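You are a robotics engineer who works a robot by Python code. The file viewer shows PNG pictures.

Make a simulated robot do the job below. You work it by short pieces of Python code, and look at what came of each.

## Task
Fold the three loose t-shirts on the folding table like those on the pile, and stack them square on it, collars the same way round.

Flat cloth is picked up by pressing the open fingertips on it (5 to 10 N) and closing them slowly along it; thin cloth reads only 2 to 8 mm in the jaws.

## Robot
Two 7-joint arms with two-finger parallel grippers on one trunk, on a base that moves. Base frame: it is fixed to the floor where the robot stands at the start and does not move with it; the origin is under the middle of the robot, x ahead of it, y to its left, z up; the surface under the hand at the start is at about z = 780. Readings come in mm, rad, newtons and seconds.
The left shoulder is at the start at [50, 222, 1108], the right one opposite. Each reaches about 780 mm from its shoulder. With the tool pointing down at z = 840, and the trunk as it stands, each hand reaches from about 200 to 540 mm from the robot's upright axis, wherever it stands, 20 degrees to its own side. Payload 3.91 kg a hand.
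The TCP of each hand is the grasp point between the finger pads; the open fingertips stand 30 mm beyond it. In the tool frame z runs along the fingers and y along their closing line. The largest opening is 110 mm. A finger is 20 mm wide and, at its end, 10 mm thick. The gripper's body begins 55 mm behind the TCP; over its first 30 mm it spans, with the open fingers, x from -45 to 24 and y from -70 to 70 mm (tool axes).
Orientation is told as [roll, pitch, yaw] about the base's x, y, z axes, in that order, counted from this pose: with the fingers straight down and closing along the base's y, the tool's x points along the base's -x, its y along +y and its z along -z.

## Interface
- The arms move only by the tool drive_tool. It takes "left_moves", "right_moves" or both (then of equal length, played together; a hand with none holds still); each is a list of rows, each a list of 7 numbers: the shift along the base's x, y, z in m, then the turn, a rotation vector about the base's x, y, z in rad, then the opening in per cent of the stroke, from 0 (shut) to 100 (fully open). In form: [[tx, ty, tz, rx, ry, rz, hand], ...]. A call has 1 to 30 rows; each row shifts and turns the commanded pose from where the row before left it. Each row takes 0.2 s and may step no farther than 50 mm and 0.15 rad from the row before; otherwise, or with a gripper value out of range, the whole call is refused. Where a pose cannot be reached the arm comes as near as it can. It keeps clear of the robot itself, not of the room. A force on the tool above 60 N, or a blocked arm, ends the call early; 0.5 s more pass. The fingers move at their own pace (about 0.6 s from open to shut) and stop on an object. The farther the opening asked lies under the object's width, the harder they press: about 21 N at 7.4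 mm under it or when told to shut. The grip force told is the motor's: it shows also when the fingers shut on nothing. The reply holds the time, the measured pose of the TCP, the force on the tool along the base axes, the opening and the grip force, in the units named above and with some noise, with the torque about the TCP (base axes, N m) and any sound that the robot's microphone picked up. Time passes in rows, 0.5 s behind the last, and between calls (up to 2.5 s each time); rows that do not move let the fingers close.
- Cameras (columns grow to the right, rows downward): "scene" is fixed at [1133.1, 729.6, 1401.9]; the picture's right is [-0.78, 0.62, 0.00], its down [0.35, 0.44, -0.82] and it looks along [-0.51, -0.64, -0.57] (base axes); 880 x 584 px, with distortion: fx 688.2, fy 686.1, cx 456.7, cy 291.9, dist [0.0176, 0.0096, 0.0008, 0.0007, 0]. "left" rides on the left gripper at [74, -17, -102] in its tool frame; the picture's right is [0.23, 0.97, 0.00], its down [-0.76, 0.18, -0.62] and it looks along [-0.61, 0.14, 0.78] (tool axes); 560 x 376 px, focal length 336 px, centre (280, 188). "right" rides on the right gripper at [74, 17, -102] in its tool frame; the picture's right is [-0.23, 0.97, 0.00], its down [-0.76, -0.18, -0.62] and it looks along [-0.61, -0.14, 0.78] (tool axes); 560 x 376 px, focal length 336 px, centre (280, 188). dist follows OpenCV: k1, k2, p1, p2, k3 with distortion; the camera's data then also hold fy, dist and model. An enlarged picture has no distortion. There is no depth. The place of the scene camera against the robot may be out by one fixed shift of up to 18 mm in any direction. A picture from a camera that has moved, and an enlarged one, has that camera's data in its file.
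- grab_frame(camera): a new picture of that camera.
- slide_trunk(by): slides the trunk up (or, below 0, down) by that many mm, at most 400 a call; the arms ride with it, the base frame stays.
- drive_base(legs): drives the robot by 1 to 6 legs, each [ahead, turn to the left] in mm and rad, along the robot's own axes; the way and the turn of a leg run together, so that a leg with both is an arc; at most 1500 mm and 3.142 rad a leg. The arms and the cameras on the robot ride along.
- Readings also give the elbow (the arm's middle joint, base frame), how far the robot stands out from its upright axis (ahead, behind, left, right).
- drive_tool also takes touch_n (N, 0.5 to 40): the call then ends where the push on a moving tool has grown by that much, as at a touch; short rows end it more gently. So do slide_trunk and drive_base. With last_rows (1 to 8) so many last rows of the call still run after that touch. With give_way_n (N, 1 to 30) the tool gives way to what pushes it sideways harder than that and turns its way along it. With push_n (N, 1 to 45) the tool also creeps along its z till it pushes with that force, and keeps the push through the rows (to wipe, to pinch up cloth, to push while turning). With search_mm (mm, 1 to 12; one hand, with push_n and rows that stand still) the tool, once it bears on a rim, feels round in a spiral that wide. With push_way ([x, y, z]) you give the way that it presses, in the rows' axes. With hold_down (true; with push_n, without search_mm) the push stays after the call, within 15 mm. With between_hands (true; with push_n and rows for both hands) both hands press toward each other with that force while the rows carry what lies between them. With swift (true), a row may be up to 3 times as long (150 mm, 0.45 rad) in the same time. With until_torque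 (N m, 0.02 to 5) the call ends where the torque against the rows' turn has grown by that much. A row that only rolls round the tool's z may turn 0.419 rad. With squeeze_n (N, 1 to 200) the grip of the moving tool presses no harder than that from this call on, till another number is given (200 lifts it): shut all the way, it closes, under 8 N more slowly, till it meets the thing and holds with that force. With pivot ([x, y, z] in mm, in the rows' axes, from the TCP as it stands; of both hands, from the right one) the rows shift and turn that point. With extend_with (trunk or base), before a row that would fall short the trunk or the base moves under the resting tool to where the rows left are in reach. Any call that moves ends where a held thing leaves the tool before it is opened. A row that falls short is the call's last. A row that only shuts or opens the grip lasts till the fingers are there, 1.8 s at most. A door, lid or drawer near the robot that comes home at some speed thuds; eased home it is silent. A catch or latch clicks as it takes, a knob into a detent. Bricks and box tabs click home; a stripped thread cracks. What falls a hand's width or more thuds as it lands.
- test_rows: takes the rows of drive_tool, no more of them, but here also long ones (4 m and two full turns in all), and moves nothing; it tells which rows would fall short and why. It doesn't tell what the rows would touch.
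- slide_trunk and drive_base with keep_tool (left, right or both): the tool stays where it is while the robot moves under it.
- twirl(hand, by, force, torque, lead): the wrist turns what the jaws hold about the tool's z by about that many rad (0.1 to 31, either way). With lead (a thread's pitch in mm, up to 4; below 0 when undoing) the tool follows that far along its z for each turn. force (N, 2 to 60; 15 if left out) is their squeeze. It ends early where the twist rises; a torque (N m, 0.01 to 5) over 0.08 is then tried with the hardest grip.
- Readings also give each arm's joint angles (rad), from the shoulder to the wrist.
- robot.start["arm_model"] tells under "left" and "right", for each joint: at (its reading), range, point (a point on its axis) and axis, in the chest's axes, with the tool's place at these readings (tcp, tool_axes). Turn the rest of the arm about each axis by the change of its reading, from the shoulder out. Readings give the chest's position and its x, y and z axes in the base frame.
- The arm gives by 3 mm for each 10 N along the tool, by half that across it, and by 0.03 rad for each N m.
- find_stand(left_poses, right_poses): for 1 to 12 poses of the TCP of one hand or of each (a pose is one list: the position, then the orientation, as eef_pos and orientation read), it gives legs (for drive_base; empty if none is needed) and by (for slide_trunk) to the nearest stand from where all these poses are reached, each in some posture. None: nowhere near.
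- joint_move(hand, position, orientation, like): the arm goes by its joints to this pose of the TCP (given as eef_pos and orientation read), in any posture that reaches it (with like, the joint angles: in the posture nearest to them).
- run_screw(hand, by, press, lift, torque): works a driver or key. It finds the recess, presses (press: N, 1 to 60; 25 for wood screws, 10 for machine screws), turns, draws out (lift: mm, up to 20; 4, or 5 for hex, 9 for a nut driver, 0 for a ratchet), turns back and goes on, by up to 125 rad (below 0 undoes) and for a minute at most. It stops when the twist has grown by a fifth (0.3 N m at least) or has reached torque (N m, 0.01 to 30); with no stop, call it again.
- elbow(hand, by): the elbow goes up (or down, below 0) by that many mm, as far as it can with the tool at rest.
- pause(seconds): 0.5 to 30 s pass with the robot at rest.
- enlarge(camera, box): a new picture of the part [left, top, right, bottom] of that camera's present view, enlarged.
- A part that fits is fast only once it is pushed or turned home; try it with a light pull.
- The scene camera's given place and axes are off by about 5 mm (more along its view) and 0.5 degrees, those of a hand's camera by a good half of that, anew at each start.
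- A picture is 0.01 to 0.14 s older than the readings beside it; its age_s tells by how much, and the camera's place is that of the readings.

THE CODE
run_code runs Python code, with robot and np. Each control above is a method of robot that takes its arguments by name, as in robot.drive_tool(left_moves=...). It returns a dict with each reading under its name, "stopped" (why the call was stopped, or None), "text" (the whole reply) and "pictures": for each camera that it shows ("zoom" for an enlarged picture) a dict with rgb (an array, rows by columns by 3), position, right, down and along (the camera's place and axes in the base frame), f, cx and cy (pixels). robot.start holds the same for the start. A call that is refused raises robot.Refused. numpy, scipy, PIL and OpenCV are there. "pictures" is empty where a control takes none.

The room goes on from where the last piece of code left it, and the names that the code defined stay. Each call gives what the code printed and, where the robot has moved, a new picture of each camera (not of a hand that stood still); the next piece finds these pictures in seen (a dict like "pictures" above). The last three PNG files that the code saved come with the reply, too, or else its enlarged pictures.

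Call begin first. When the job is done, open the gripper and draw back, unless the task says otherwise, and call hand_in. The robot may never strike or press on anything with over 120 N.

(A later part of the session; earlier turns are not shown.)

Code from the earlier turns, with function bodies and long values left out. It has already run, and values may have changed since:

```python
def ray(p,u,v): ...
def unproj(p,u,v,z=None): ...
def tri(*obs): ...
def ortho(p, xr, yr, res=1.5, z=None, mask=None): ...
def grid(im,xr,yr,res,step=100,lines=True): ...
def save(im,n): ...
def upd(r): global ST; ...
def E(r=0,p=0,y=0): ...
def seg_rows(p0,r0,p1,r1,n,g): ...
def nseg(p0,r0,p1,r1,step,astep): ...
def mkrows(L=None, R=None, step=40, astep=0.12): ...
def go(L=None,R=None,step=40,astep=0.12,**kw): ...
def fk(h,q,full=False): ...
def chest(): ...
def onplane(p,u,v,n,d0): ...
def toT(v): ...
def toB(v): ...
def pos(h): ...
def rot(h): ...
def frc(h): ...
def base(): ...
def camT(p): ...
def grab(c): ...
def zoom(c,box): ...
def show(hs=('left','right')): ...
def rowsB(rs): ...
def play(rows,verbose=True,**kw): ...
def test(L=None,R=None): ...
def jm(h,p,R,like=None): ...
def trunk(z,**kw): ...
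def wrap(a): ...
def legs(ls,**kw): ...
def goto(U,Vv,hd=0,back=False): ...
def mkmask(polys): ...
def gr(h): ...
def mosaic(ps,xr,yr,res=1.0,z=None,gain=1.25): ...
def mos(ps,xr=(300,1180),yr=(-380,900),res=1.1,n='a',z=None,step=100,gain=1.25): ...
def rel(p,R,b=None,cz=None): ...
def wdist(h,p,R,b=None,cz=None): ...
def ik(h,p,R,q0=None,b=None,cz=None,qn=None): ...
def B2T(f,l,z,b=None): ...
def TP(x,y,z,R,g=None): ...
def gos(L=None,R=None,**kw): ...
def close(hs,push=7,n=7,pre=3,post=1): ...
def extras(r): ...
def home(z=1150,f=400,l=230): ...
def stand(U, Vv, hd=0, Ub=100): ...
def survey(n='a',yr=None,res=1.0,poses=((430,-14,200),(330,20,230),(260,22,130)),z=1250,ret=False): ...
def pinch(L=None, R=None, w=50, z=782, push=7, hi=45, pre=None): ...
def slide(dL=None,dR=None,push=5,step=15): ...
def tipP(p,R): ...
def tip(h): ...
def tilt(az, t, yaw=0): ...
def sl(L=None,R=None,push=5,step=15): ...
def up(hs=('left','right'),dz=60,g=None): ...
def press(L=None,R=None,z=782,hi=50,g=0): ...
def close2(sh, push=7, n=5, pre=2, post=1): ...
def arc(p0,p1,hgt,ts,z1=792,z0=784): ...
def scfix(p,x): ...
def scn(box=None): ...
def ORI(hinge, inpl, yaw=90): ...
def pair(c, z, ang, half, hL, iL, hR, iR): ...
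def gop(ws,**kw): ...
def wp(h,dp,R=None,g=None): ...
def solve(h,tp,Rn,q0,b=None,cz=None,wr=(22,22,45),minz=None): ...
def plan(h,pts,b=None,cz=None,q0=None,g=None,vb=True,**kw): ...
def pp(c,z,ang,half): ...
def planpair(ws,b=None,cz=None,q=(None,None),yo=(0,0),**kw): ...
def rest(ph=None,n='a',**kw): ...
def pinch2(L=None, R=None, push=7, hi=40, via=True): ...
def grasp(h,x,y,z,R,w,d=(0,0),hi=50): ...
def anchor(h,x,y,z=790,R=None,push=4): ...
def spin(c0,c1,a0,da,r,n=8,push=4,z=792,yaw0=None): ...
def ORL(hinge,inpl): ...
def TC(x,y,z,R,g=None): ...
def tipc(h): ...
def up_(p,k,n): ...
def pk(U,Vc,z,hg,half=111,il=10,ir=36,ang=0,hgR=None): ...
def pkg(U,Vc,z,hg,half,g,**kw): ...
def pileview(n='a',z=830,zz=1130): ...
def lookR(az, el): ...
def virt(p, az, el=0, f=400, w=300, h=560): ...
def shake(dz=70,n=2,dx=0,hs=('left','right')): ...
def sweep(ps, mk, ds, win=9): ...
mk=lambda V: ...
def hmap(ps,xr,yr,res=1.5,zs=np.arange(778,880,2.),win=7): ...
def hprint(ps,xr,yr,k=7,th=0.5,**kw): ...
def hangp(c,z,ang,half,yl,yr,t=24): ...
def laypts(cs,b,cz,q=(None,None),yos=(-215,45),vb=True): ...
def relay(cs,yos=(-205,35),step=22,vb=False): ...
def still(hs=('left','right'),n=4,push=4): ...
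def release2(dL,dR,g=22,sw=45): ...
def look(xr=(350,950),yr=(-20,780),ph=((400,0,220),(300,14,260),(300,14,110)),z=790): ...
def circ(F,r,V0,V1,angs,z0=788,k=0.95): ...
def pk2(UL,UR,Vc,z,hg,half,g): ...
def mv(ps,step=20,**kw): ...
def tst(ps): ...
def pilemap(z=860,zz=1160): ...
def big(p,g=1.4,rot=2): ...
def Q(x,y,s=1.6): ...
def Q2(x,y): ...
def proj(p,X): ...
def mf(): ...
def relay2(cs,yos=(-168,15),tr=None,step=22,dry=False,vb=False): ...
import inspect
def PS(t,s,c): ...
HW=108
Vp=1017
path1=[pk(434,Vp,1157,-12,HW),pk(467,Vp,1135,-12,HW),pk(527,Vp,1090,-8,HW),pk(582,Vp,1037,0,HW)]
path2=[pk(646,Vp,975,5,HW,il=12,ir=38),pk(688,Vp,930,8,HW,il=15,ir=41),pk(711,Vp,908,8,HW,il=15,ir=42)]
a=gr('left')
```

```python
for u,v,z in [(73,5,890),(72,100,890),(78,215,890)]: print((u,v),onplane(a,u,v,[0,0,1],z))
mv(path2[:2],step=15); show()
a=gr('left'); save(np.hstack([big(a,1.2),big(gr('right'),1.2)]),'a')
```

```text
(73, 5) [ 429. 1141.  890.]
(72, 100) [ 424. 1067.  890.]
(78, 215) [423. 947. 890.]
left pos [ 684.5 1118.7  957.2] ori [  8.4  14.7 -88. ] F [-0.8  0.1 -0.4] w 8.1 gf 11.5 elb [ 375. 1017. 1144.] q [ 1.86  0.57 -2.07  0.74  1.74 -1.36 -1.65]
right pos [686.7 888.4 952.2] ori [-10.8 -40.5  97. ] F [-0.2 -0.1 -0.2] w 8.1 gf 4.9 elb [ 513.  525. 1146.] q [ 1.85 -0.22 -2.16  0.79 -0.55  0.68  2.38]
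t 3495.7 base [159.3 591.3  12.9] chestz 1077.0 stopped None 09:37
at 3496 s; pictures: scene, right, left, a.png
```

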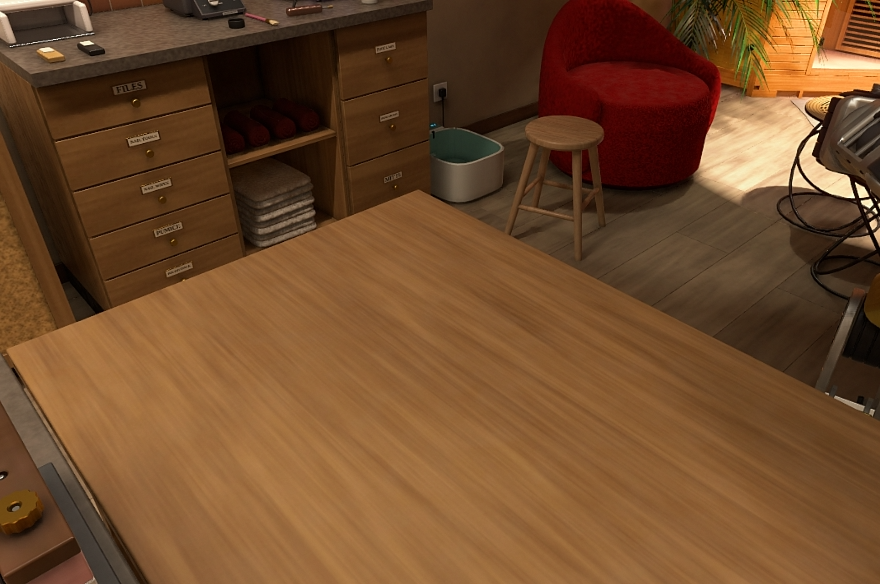

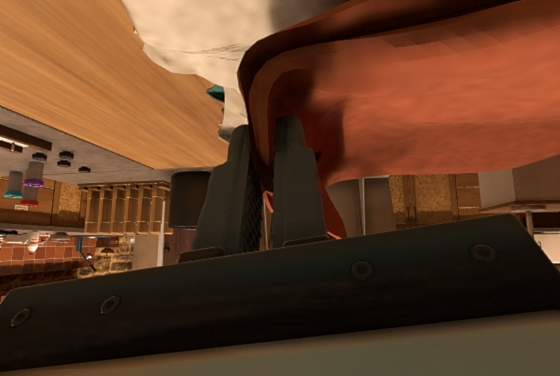

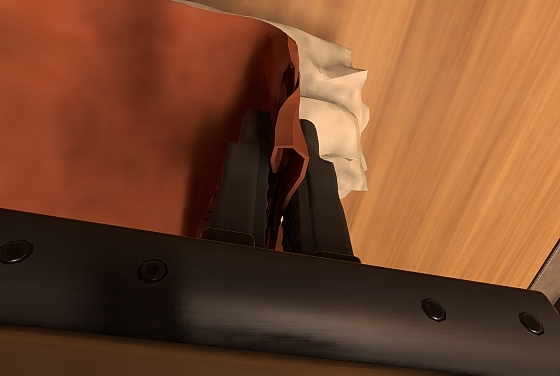

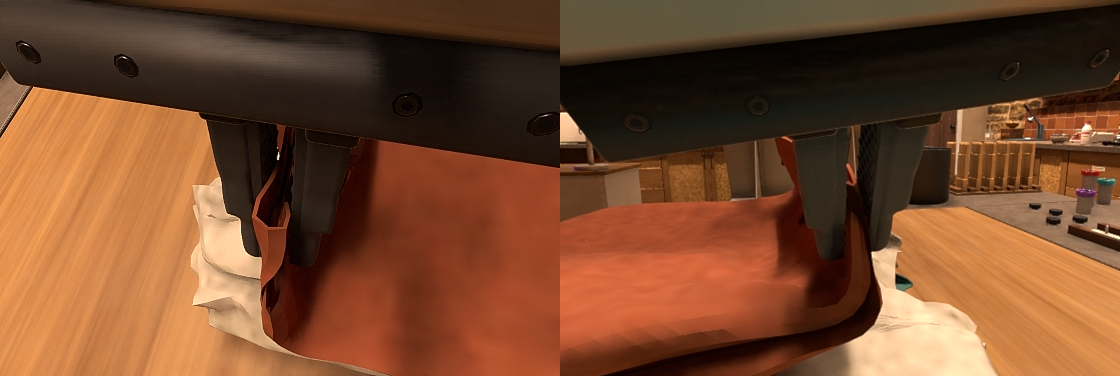

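```python
mv([pk(706,Vp,905,8,HW,il=15,ir=42)],step=10); show()
kw=dict(il=15,ir=42)
rel=[pkg(708,Vp,903,14,HW,0,**kw),pkg(716,Vp,903,18,HW,22,**kw),pkg(739,Vp,911,28,HW,40,**kw),pkg(779,Vp,918,36,HW,45,**kw),pkg(781,Vp,973,36,HW,45,**kw),pkg(700,1000,1045,25,HW+10,60,**kw)]
tst(rel)
a=gr('left'); save(np.hstack([big(a,1.2),big(gr('right'),1.2)]),'a')
```

```text
left pos [ 701.9 1116.5  934.3] ori [  8.4  14.7 -88.1] F [-1.1  0.2 -0.7] w 8.1 gf 11.8 elb [ 397.  996. 1122.] q [ 1.77  0.48 -2.04  0.57  1.75 -1.34 -1.71]
right pos [702.3 888.7 926.3] ori [-10.7 -41.3  96.7] F [-0.7 -0.3  0.1] w 8.1 gf 5.5 elb [ 517.  531. 1120.] q [ 1.75 -0.24 -2.14  0.66 -0.55  0.7   2.3 ]
t 3499.7 base [159.3 591.3  12.9] chestz 1077.0 stopped None 09:43
  test: every row is in reach
at 3500 s; pictures: scene, right, left, a.png
```

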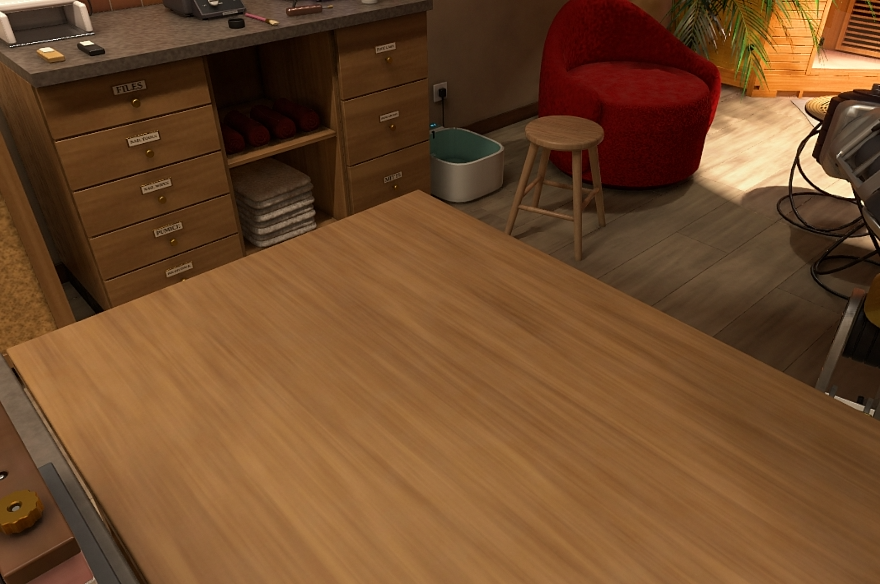

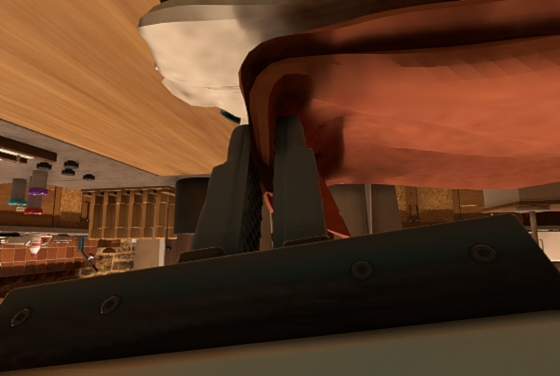

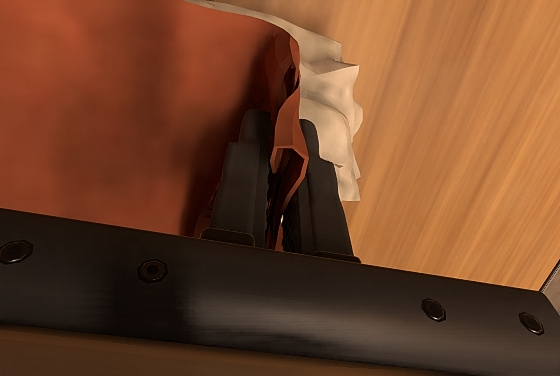

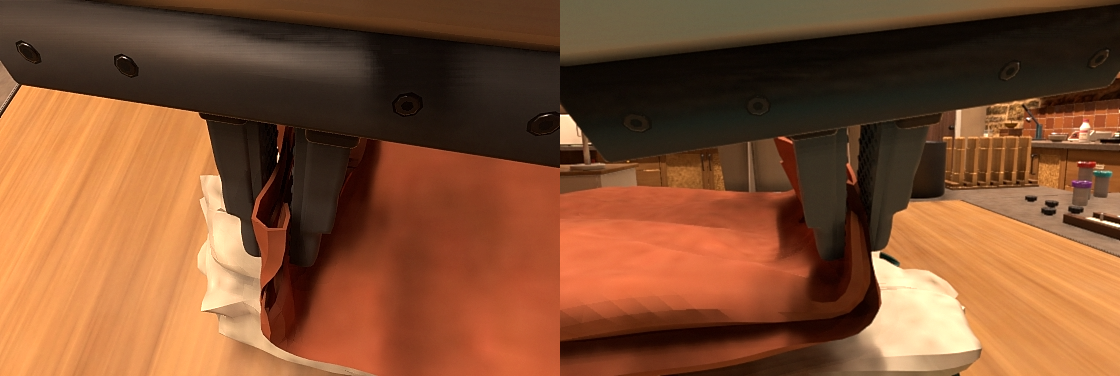

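```python
mv(rel[:5],step=10); show()
a=gr('left'); save(np.hstack([big(a,1.2),big(gr('right'),1.2)]),'a')
```

```text
left pos [ 762.8 1116.2  996.3] ori [ 36.8  11.9 -80.6] F [-0.6  0.4  0. ] w 49.9 gf 0.1 elb [ 370. 1020. 1140.] q [ 1.84  0.6  -1.97  0.76  1.65 -0.94 -1.49]
right pos [767.2 889.4 990.5] ori [-44.2 -33.2 118.4] F [ 0.1 -0.7  0.5] w 49.8 gf 0.1 elb [ 512.  533. 1136.] q [ 1.82 -0.25 -2.14  0.63 -0.86  0.5   2.26]
t 3503.9 base [159.3 591.3  12.9] chestz 1077.5 stopped None 09:47
at 3504 s; pictures: scene, right, left, a.png
```

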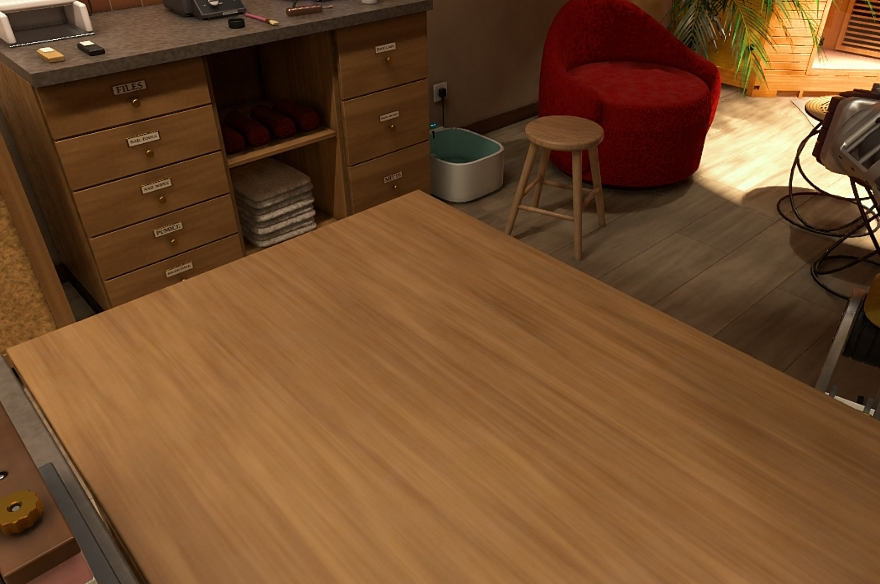

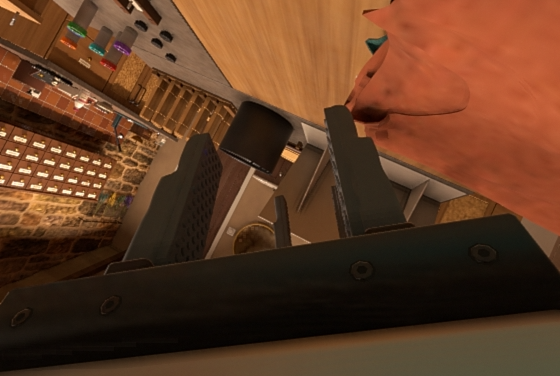

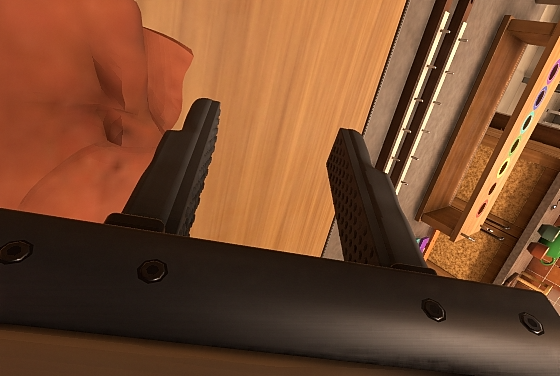

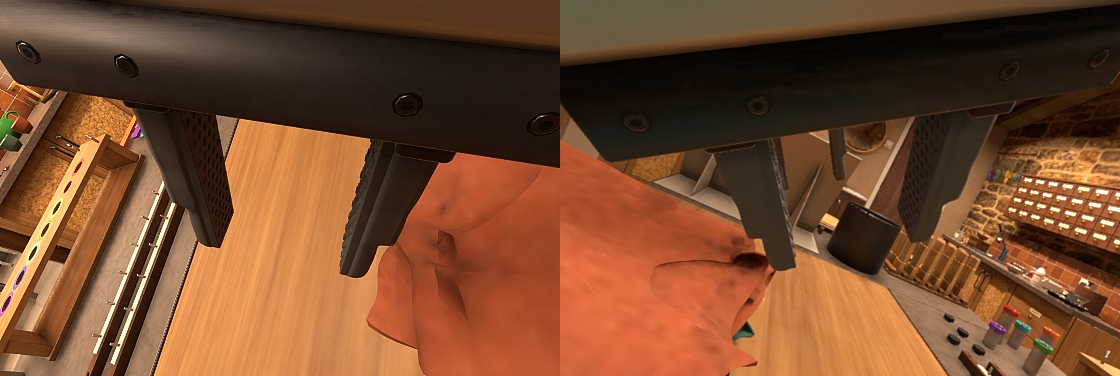

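```python
mv(rel[5:],step=35)
trunk(1200)
gos(R=[(np.array([640,650,1190.]),None,100)])
jm('right',B2T(400,-230,1170),E(0,0,13),like=[2.4,0.9,-1.9,1.9,2.2,-1.7,0.95])
gos(L=[(np.array([560,1060,1200.]),E(0,-10,-45),100)])
pm=pilemap(z=895,zz=1200); show()
```

```text
left pos [ 419.6 1018.8 1200.4] ori [ 0.1 22.   0.2] F [-0.4  0.5 -0.8] w 109.7 gf 0.2 elb [ 207. 1072. 1346.] q [ 2.61  0.98 -2.39  1.66  2.19 -2.02  0.28]
right pos [ 600.2  457.4 1170.2] ori [ 0.1  0.  13.2] F [-0.  -0.3  0. ] w 109.6 gf 0.1 elb [ 465.  202. 1326.] q [ 2.26  0.9  -1.9   1.86  2.04 -1.66  0.91]
t 3519.5 base [159.3 591.3  12.9] chestz 1201.9 stopped None 09:48
at 3519 s; pictures: scene, right, left, a.png
```

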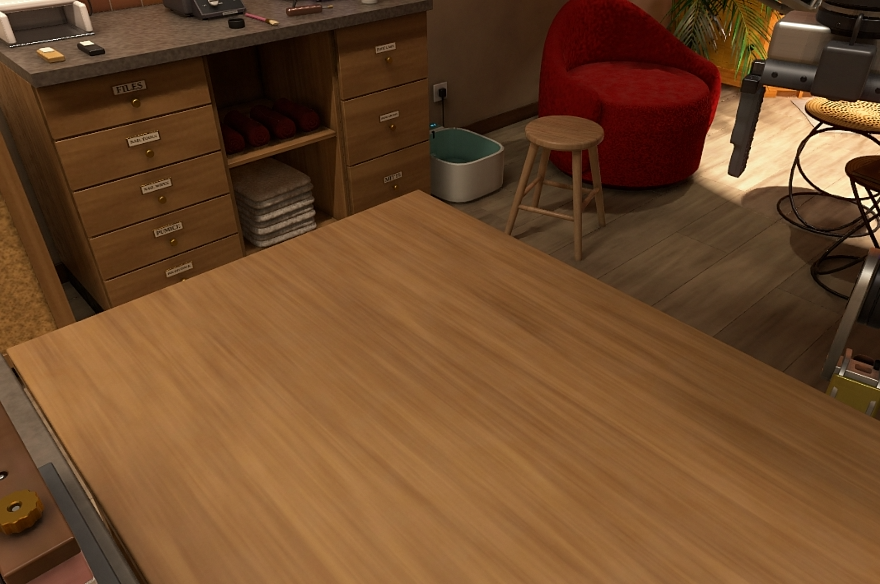

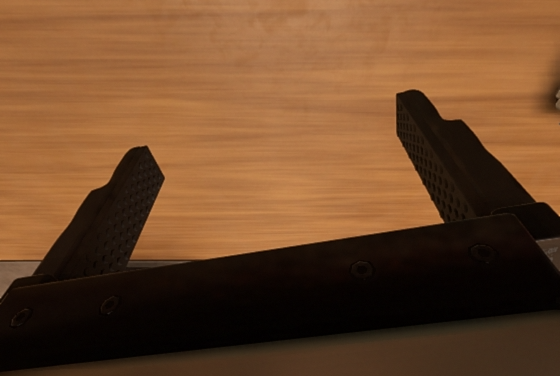

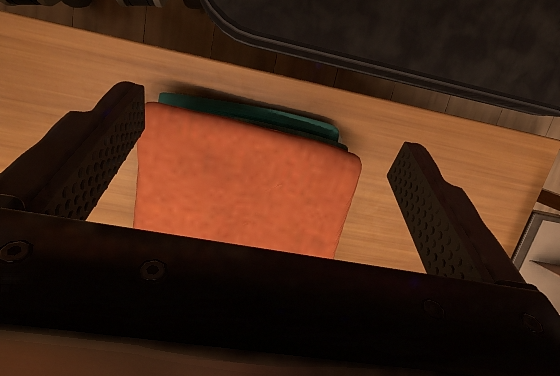

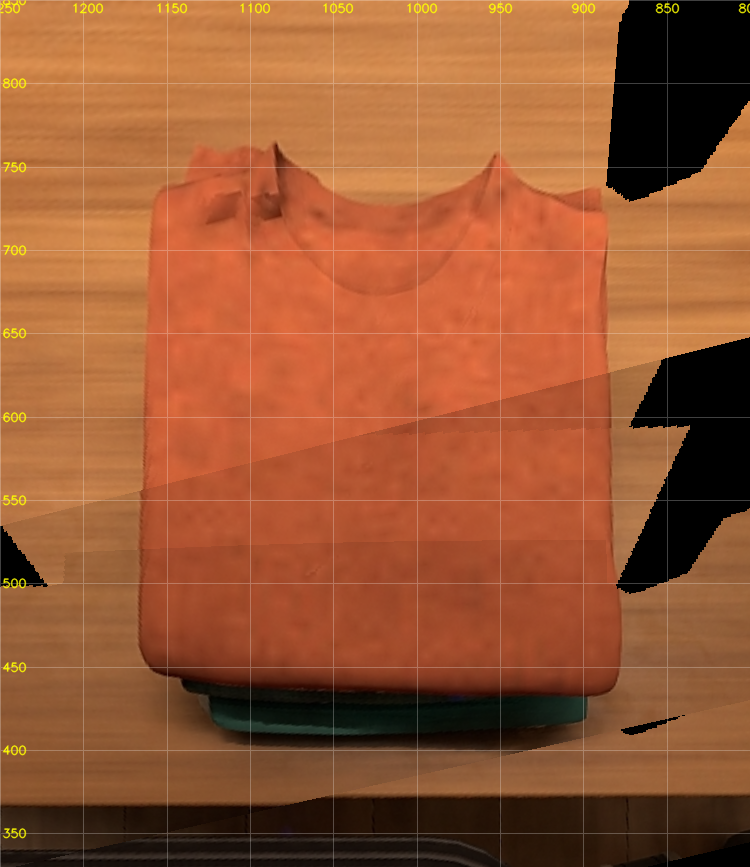

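```python
gos(L=[TP(640,1100,1030,tilt(0,8,0),100)]); a1=gr('left')
gos(L=[TP(640,1045,1030,tilt(0,8,0),100)]); a2=gr('left')
u=proj(a2,np.array([730,1100,895.])); print(u)
z1=zoom('left',[max(0,u[0]-90),max(0,u[1]-60),u[0]+90,u[1]+60]); save(z1['rgb'],'a')
gos(R=[TP(590,620,960,tilt(90,25,90),100)]); b1=gr('right')
save(np.hstack([big(a1,1.1),big(a2,1.1)]),'b')
```

```text
[322.07 132.58 314.65]
at 3525 s; pictures: scene, right, left, a.png, b.png
```

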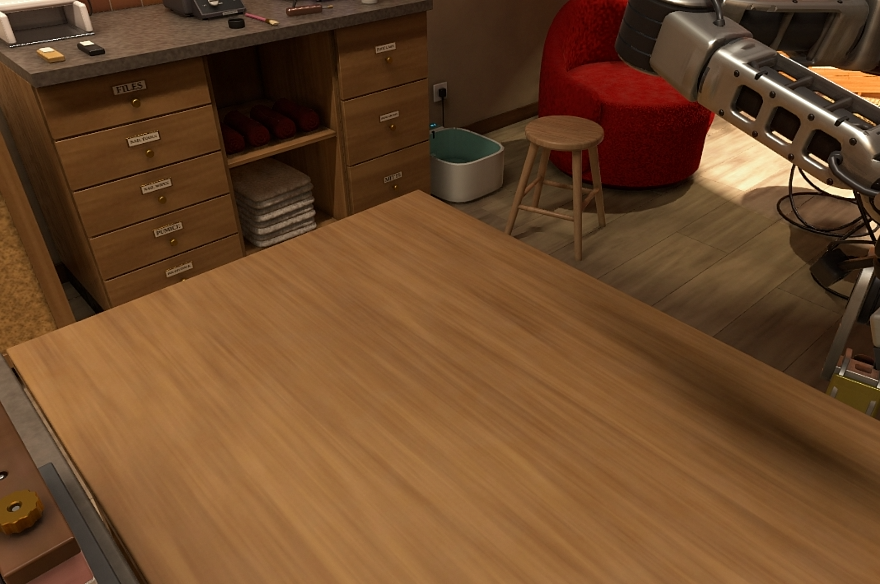

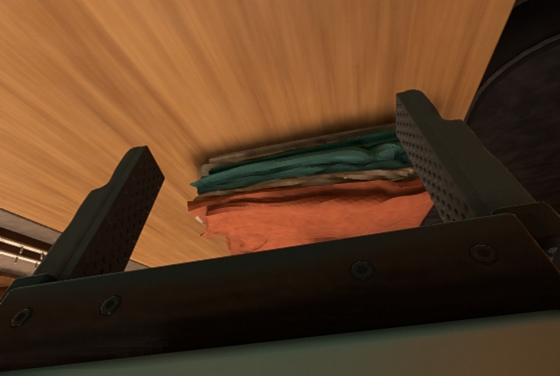

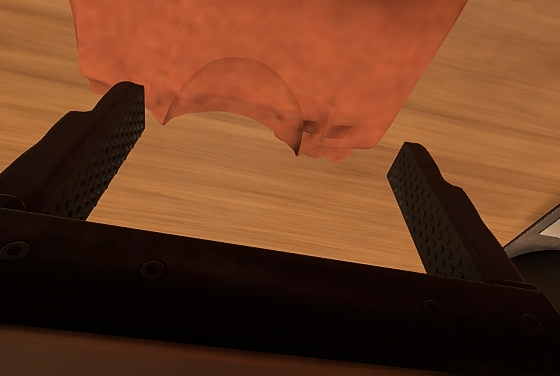

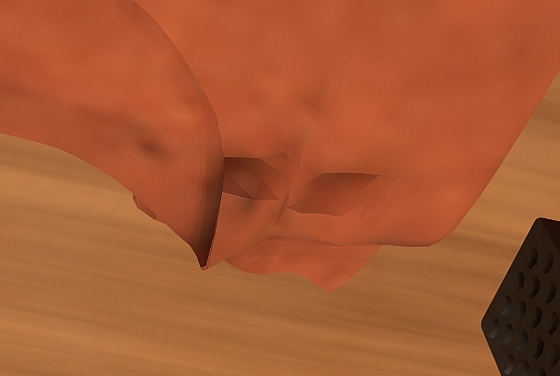

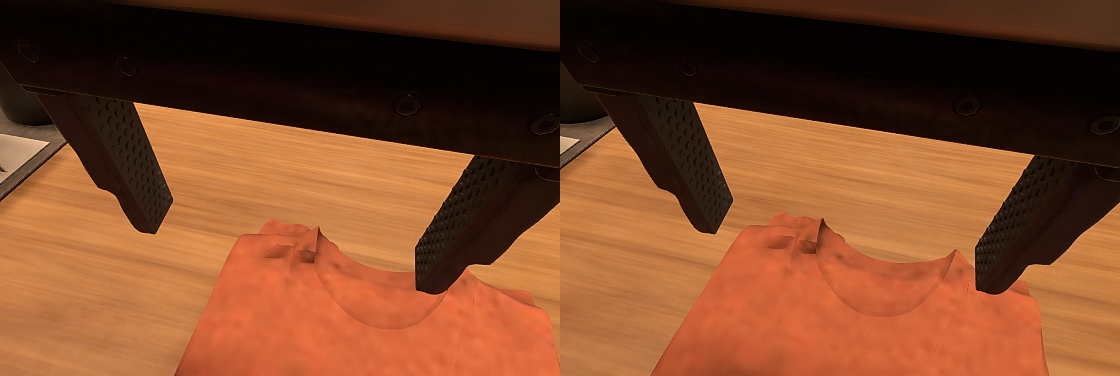

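```python
gos(R=[TP(590,560,900,tilt(90,38,90),100)]); b1=gr('right')
u=proj(b1,np.array([595,880,845.])); print(u)
z1=zoom('right',[max(0,u[0]-150),max(0,u[1]-100),u[0]+150,u[1]+100]); save(np.ascontiguousarray(z1['rgb'][::-1,::-1]),'a')
print(tri((a1,241,148),(a2,297,156)))
gos(L=[TP(480,1040,1060,tilt(0,0,0),100)]); c1=gr('left')
gos(L=[TP(480,985,1060,tilt(0,0,0),100)]); c2=gr('left')
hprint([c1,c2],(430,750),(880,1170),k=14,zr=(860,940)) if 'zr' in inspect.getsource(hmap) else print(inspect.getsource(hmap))
```

```text
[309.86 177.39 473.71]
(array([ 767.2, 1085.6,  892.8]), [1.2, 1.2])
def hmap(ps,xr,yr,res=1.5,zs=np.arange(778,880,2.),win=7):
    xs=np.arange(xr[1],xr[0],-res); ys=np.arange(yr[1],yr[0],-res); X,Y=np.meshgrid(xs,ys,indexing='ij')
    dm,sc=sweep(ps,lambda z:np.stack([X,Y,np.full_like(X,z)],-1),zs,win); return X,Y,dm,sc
at 3528 s; pictures: scene, right, left, a.png
```

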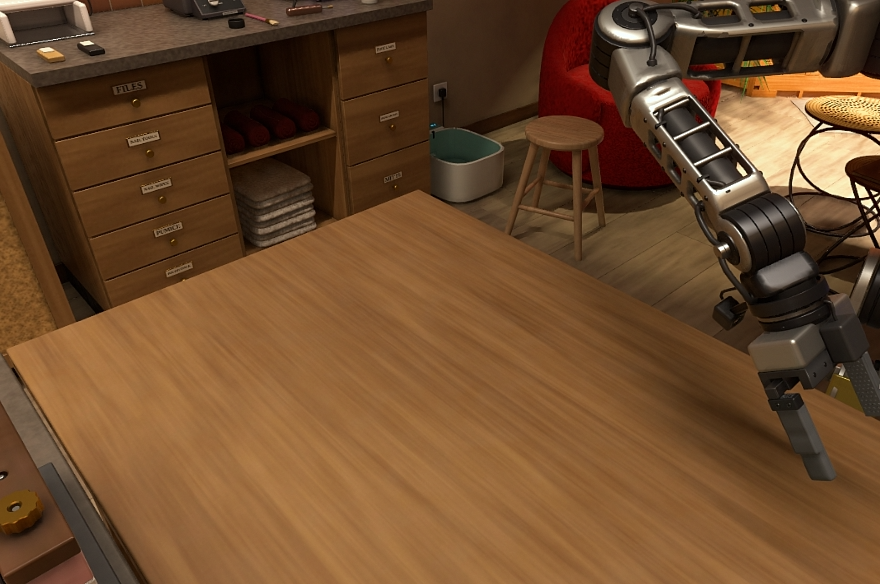

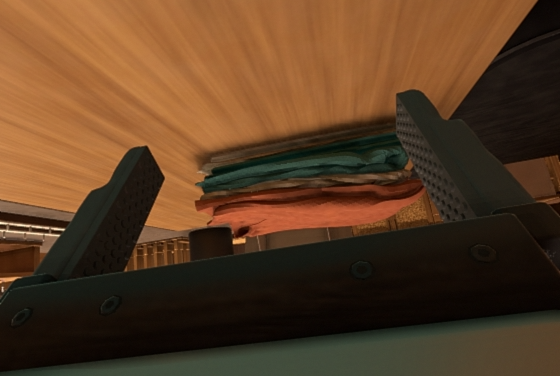

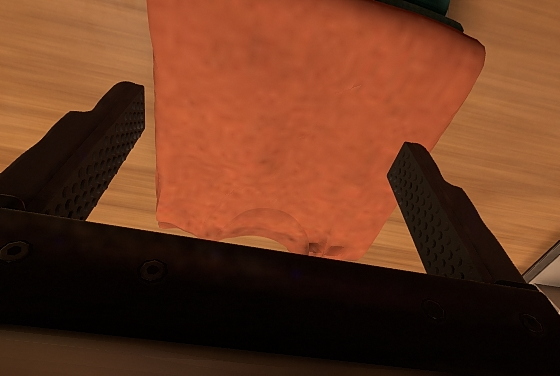

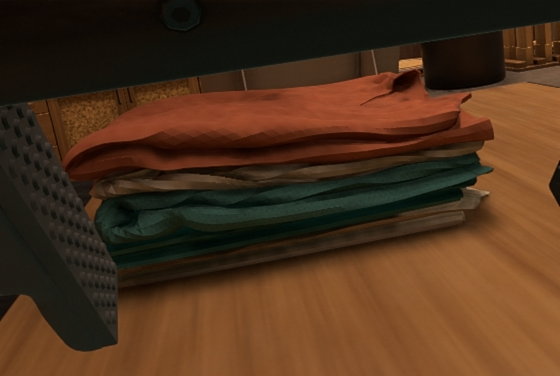

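```python
hprint([c1,c2],(440,740),(890,1160),k=14,zs=np.arange(860,950,2.))
gos(R=[(B2T(400,-230,1150),E(0,0,40),100),(B2T(400,-230,1170),E(0,0,13),100)],L=[(B2T(430,300,1190),E(0,0,13),100)])
legs([[-330,0]]); print(base())
gos(L=[TP(130,960,1020,tilt(5,35,5),100)]); d1=gr('left')
u=proj(d1,np.array([430,1017,850.])); print(u)
z1=zoom('left',[max(0,u[0]-135),max(0,u[1]-90),u[0]+135,u[1]+90]); save(np.ascontiguousarray(z1['rgb'][::-1,::-1]),'a')
```

```text
740  876  868  878  872  864  868  880  862  866  878  886  868  888
719  888  868  894  868  876  886  876  896  860  870  876  878  860
698  904  880  890  888  862  872  866  868  872  882  876  882  870
677  882  874  880  882  880  888  890  868  890  874  872  876    .
656  942  884  882  882  886  886  872  878  882  880  882    .    .
635  916  878  880  884  906  880  870  878  894  892  888    .    .
614    .    .  876  904  898  890  886  888  888  892  888    .    .
593  908    .  874  920  898  882  886  888  890  904    .    .    .
572    .    .  882  888  890  866  884  886  892  898  886    .    .
551    .    .  884  892  890  886  882  890  904  900  900    .    .
530  900  886  882  888    .  882  884  892  900  902  896  896  898
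509  894  892    .  894  888  884  884  898  900  898  906  910  902
488  904  894  894    .  898  888    .  896  904    .    .    .    .
467  948    .  884  896  902    .    .    .    .    .    .    .    .
446  892  910  860  926  948  932    .    .    .    .    .    .    .
    1160 1139 1118 1097 1076 1055 1034 1013  992  971  950  929  908
[-165.23  515.24   12.66]
[278.68 117.22 494.69]
at 3535 s; pictures: scene, right, left, a.png
```

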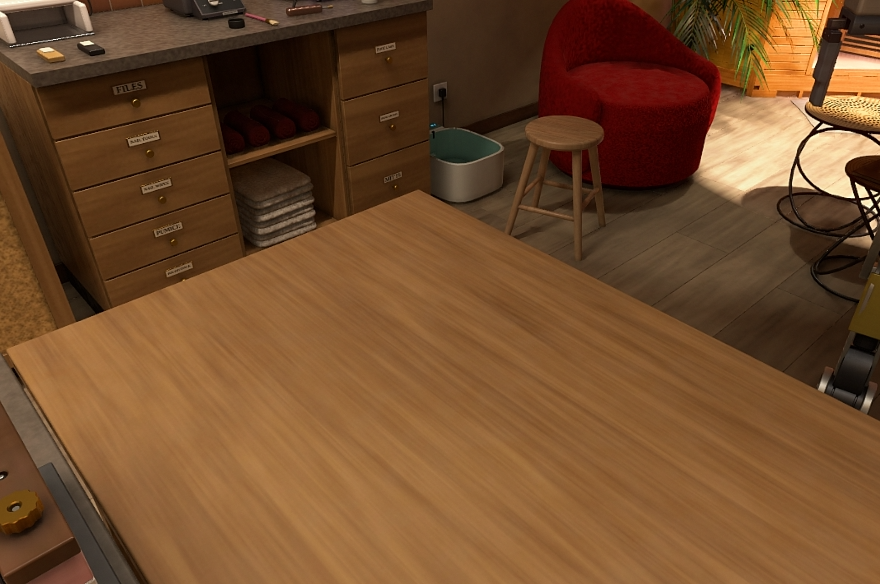

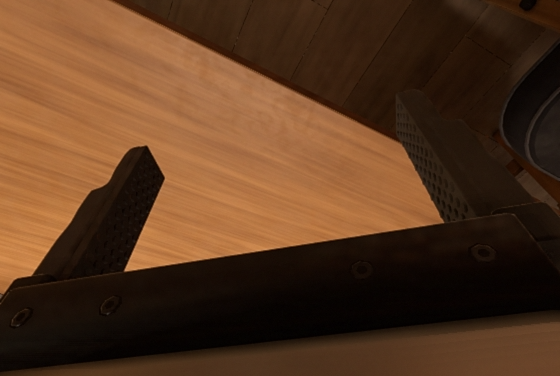

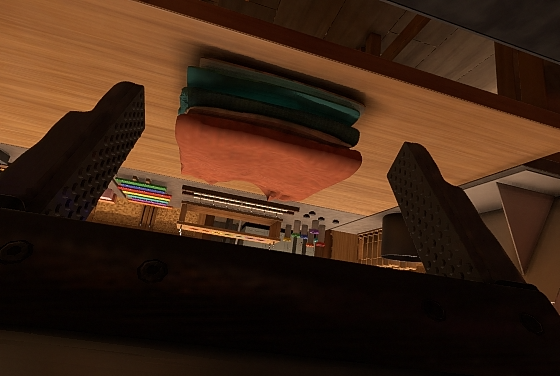

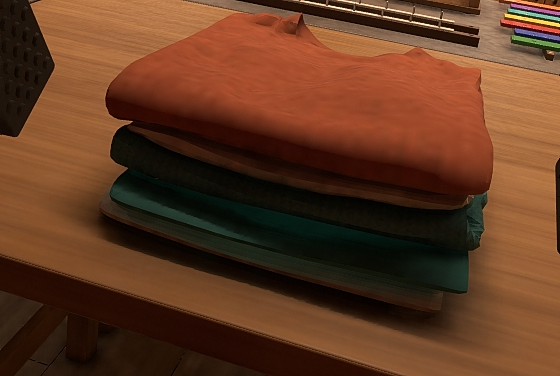

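```python
robot.pause(seconds=5)
d2=gr('left'); print('change',np.abs(d2['rgb'].astype(float)-d1['rgb'].astype(float))[50:210,165:375].mean().round(2))
z2=zoom('left',[max(0,u[0]-135),max(0,u[1]-90),u[0]+135,u[1]+90]); save(np.ascontiguousarray(z2['rgb'][::-1,::-1]),'a')
gos(L=[(pos('left')+[0,-40,100],None,100)])
home(1150,f=380); show()
```

```text
change 12.13
left pos [ 156.8  821.4 1151.3] ori [-0.   0.1 13.1] F [-0.7 -0.  -0.4] w 109.7 gf 0.1 elb [ -71. 1001. 1329.] q [ 2.33  0.94 -2.01  1.99  2.04 -1.58  0.96]
right pos [ 256.7  374.2 1150.2] ori [ 0.2 -0.2 12.6] F [ 0.4 -0.4 -0.1] w 109.6 gf 0.0 elb [ 138.  113. 1303.] q [ 2.17  0.99 -1.82  1.99  1.97 -1.67  0.99]
t 3543.5 base [-165.6  515.2   12.7] chestz 1203.5 stopped None 09:49
at 3544 s; pictures: scene, right, left, a.png
```

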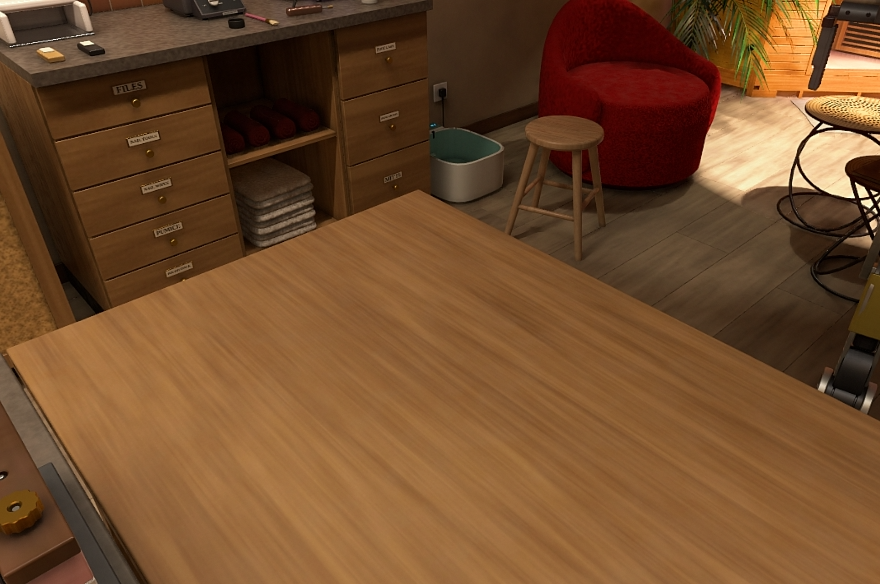

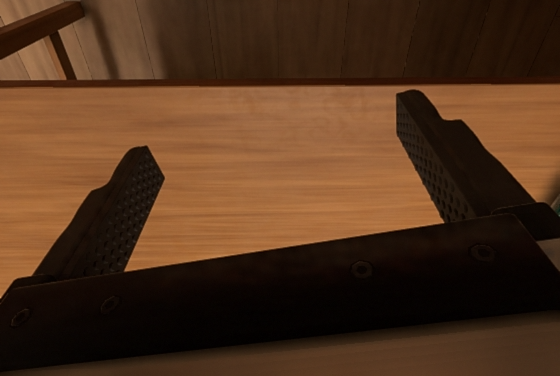

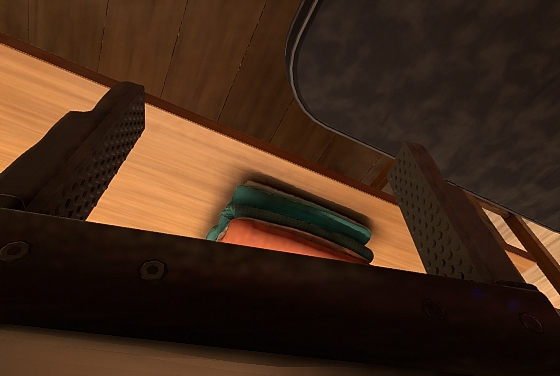

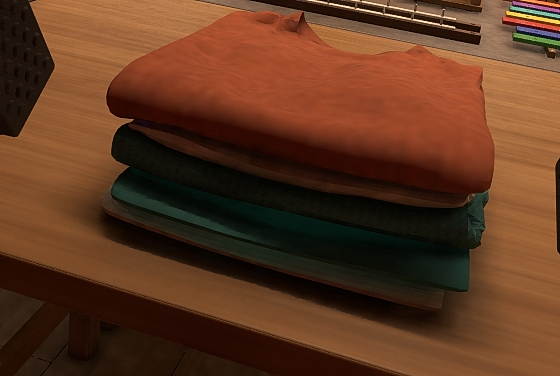

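Request:
hand_in()

```text
Handed in.
```

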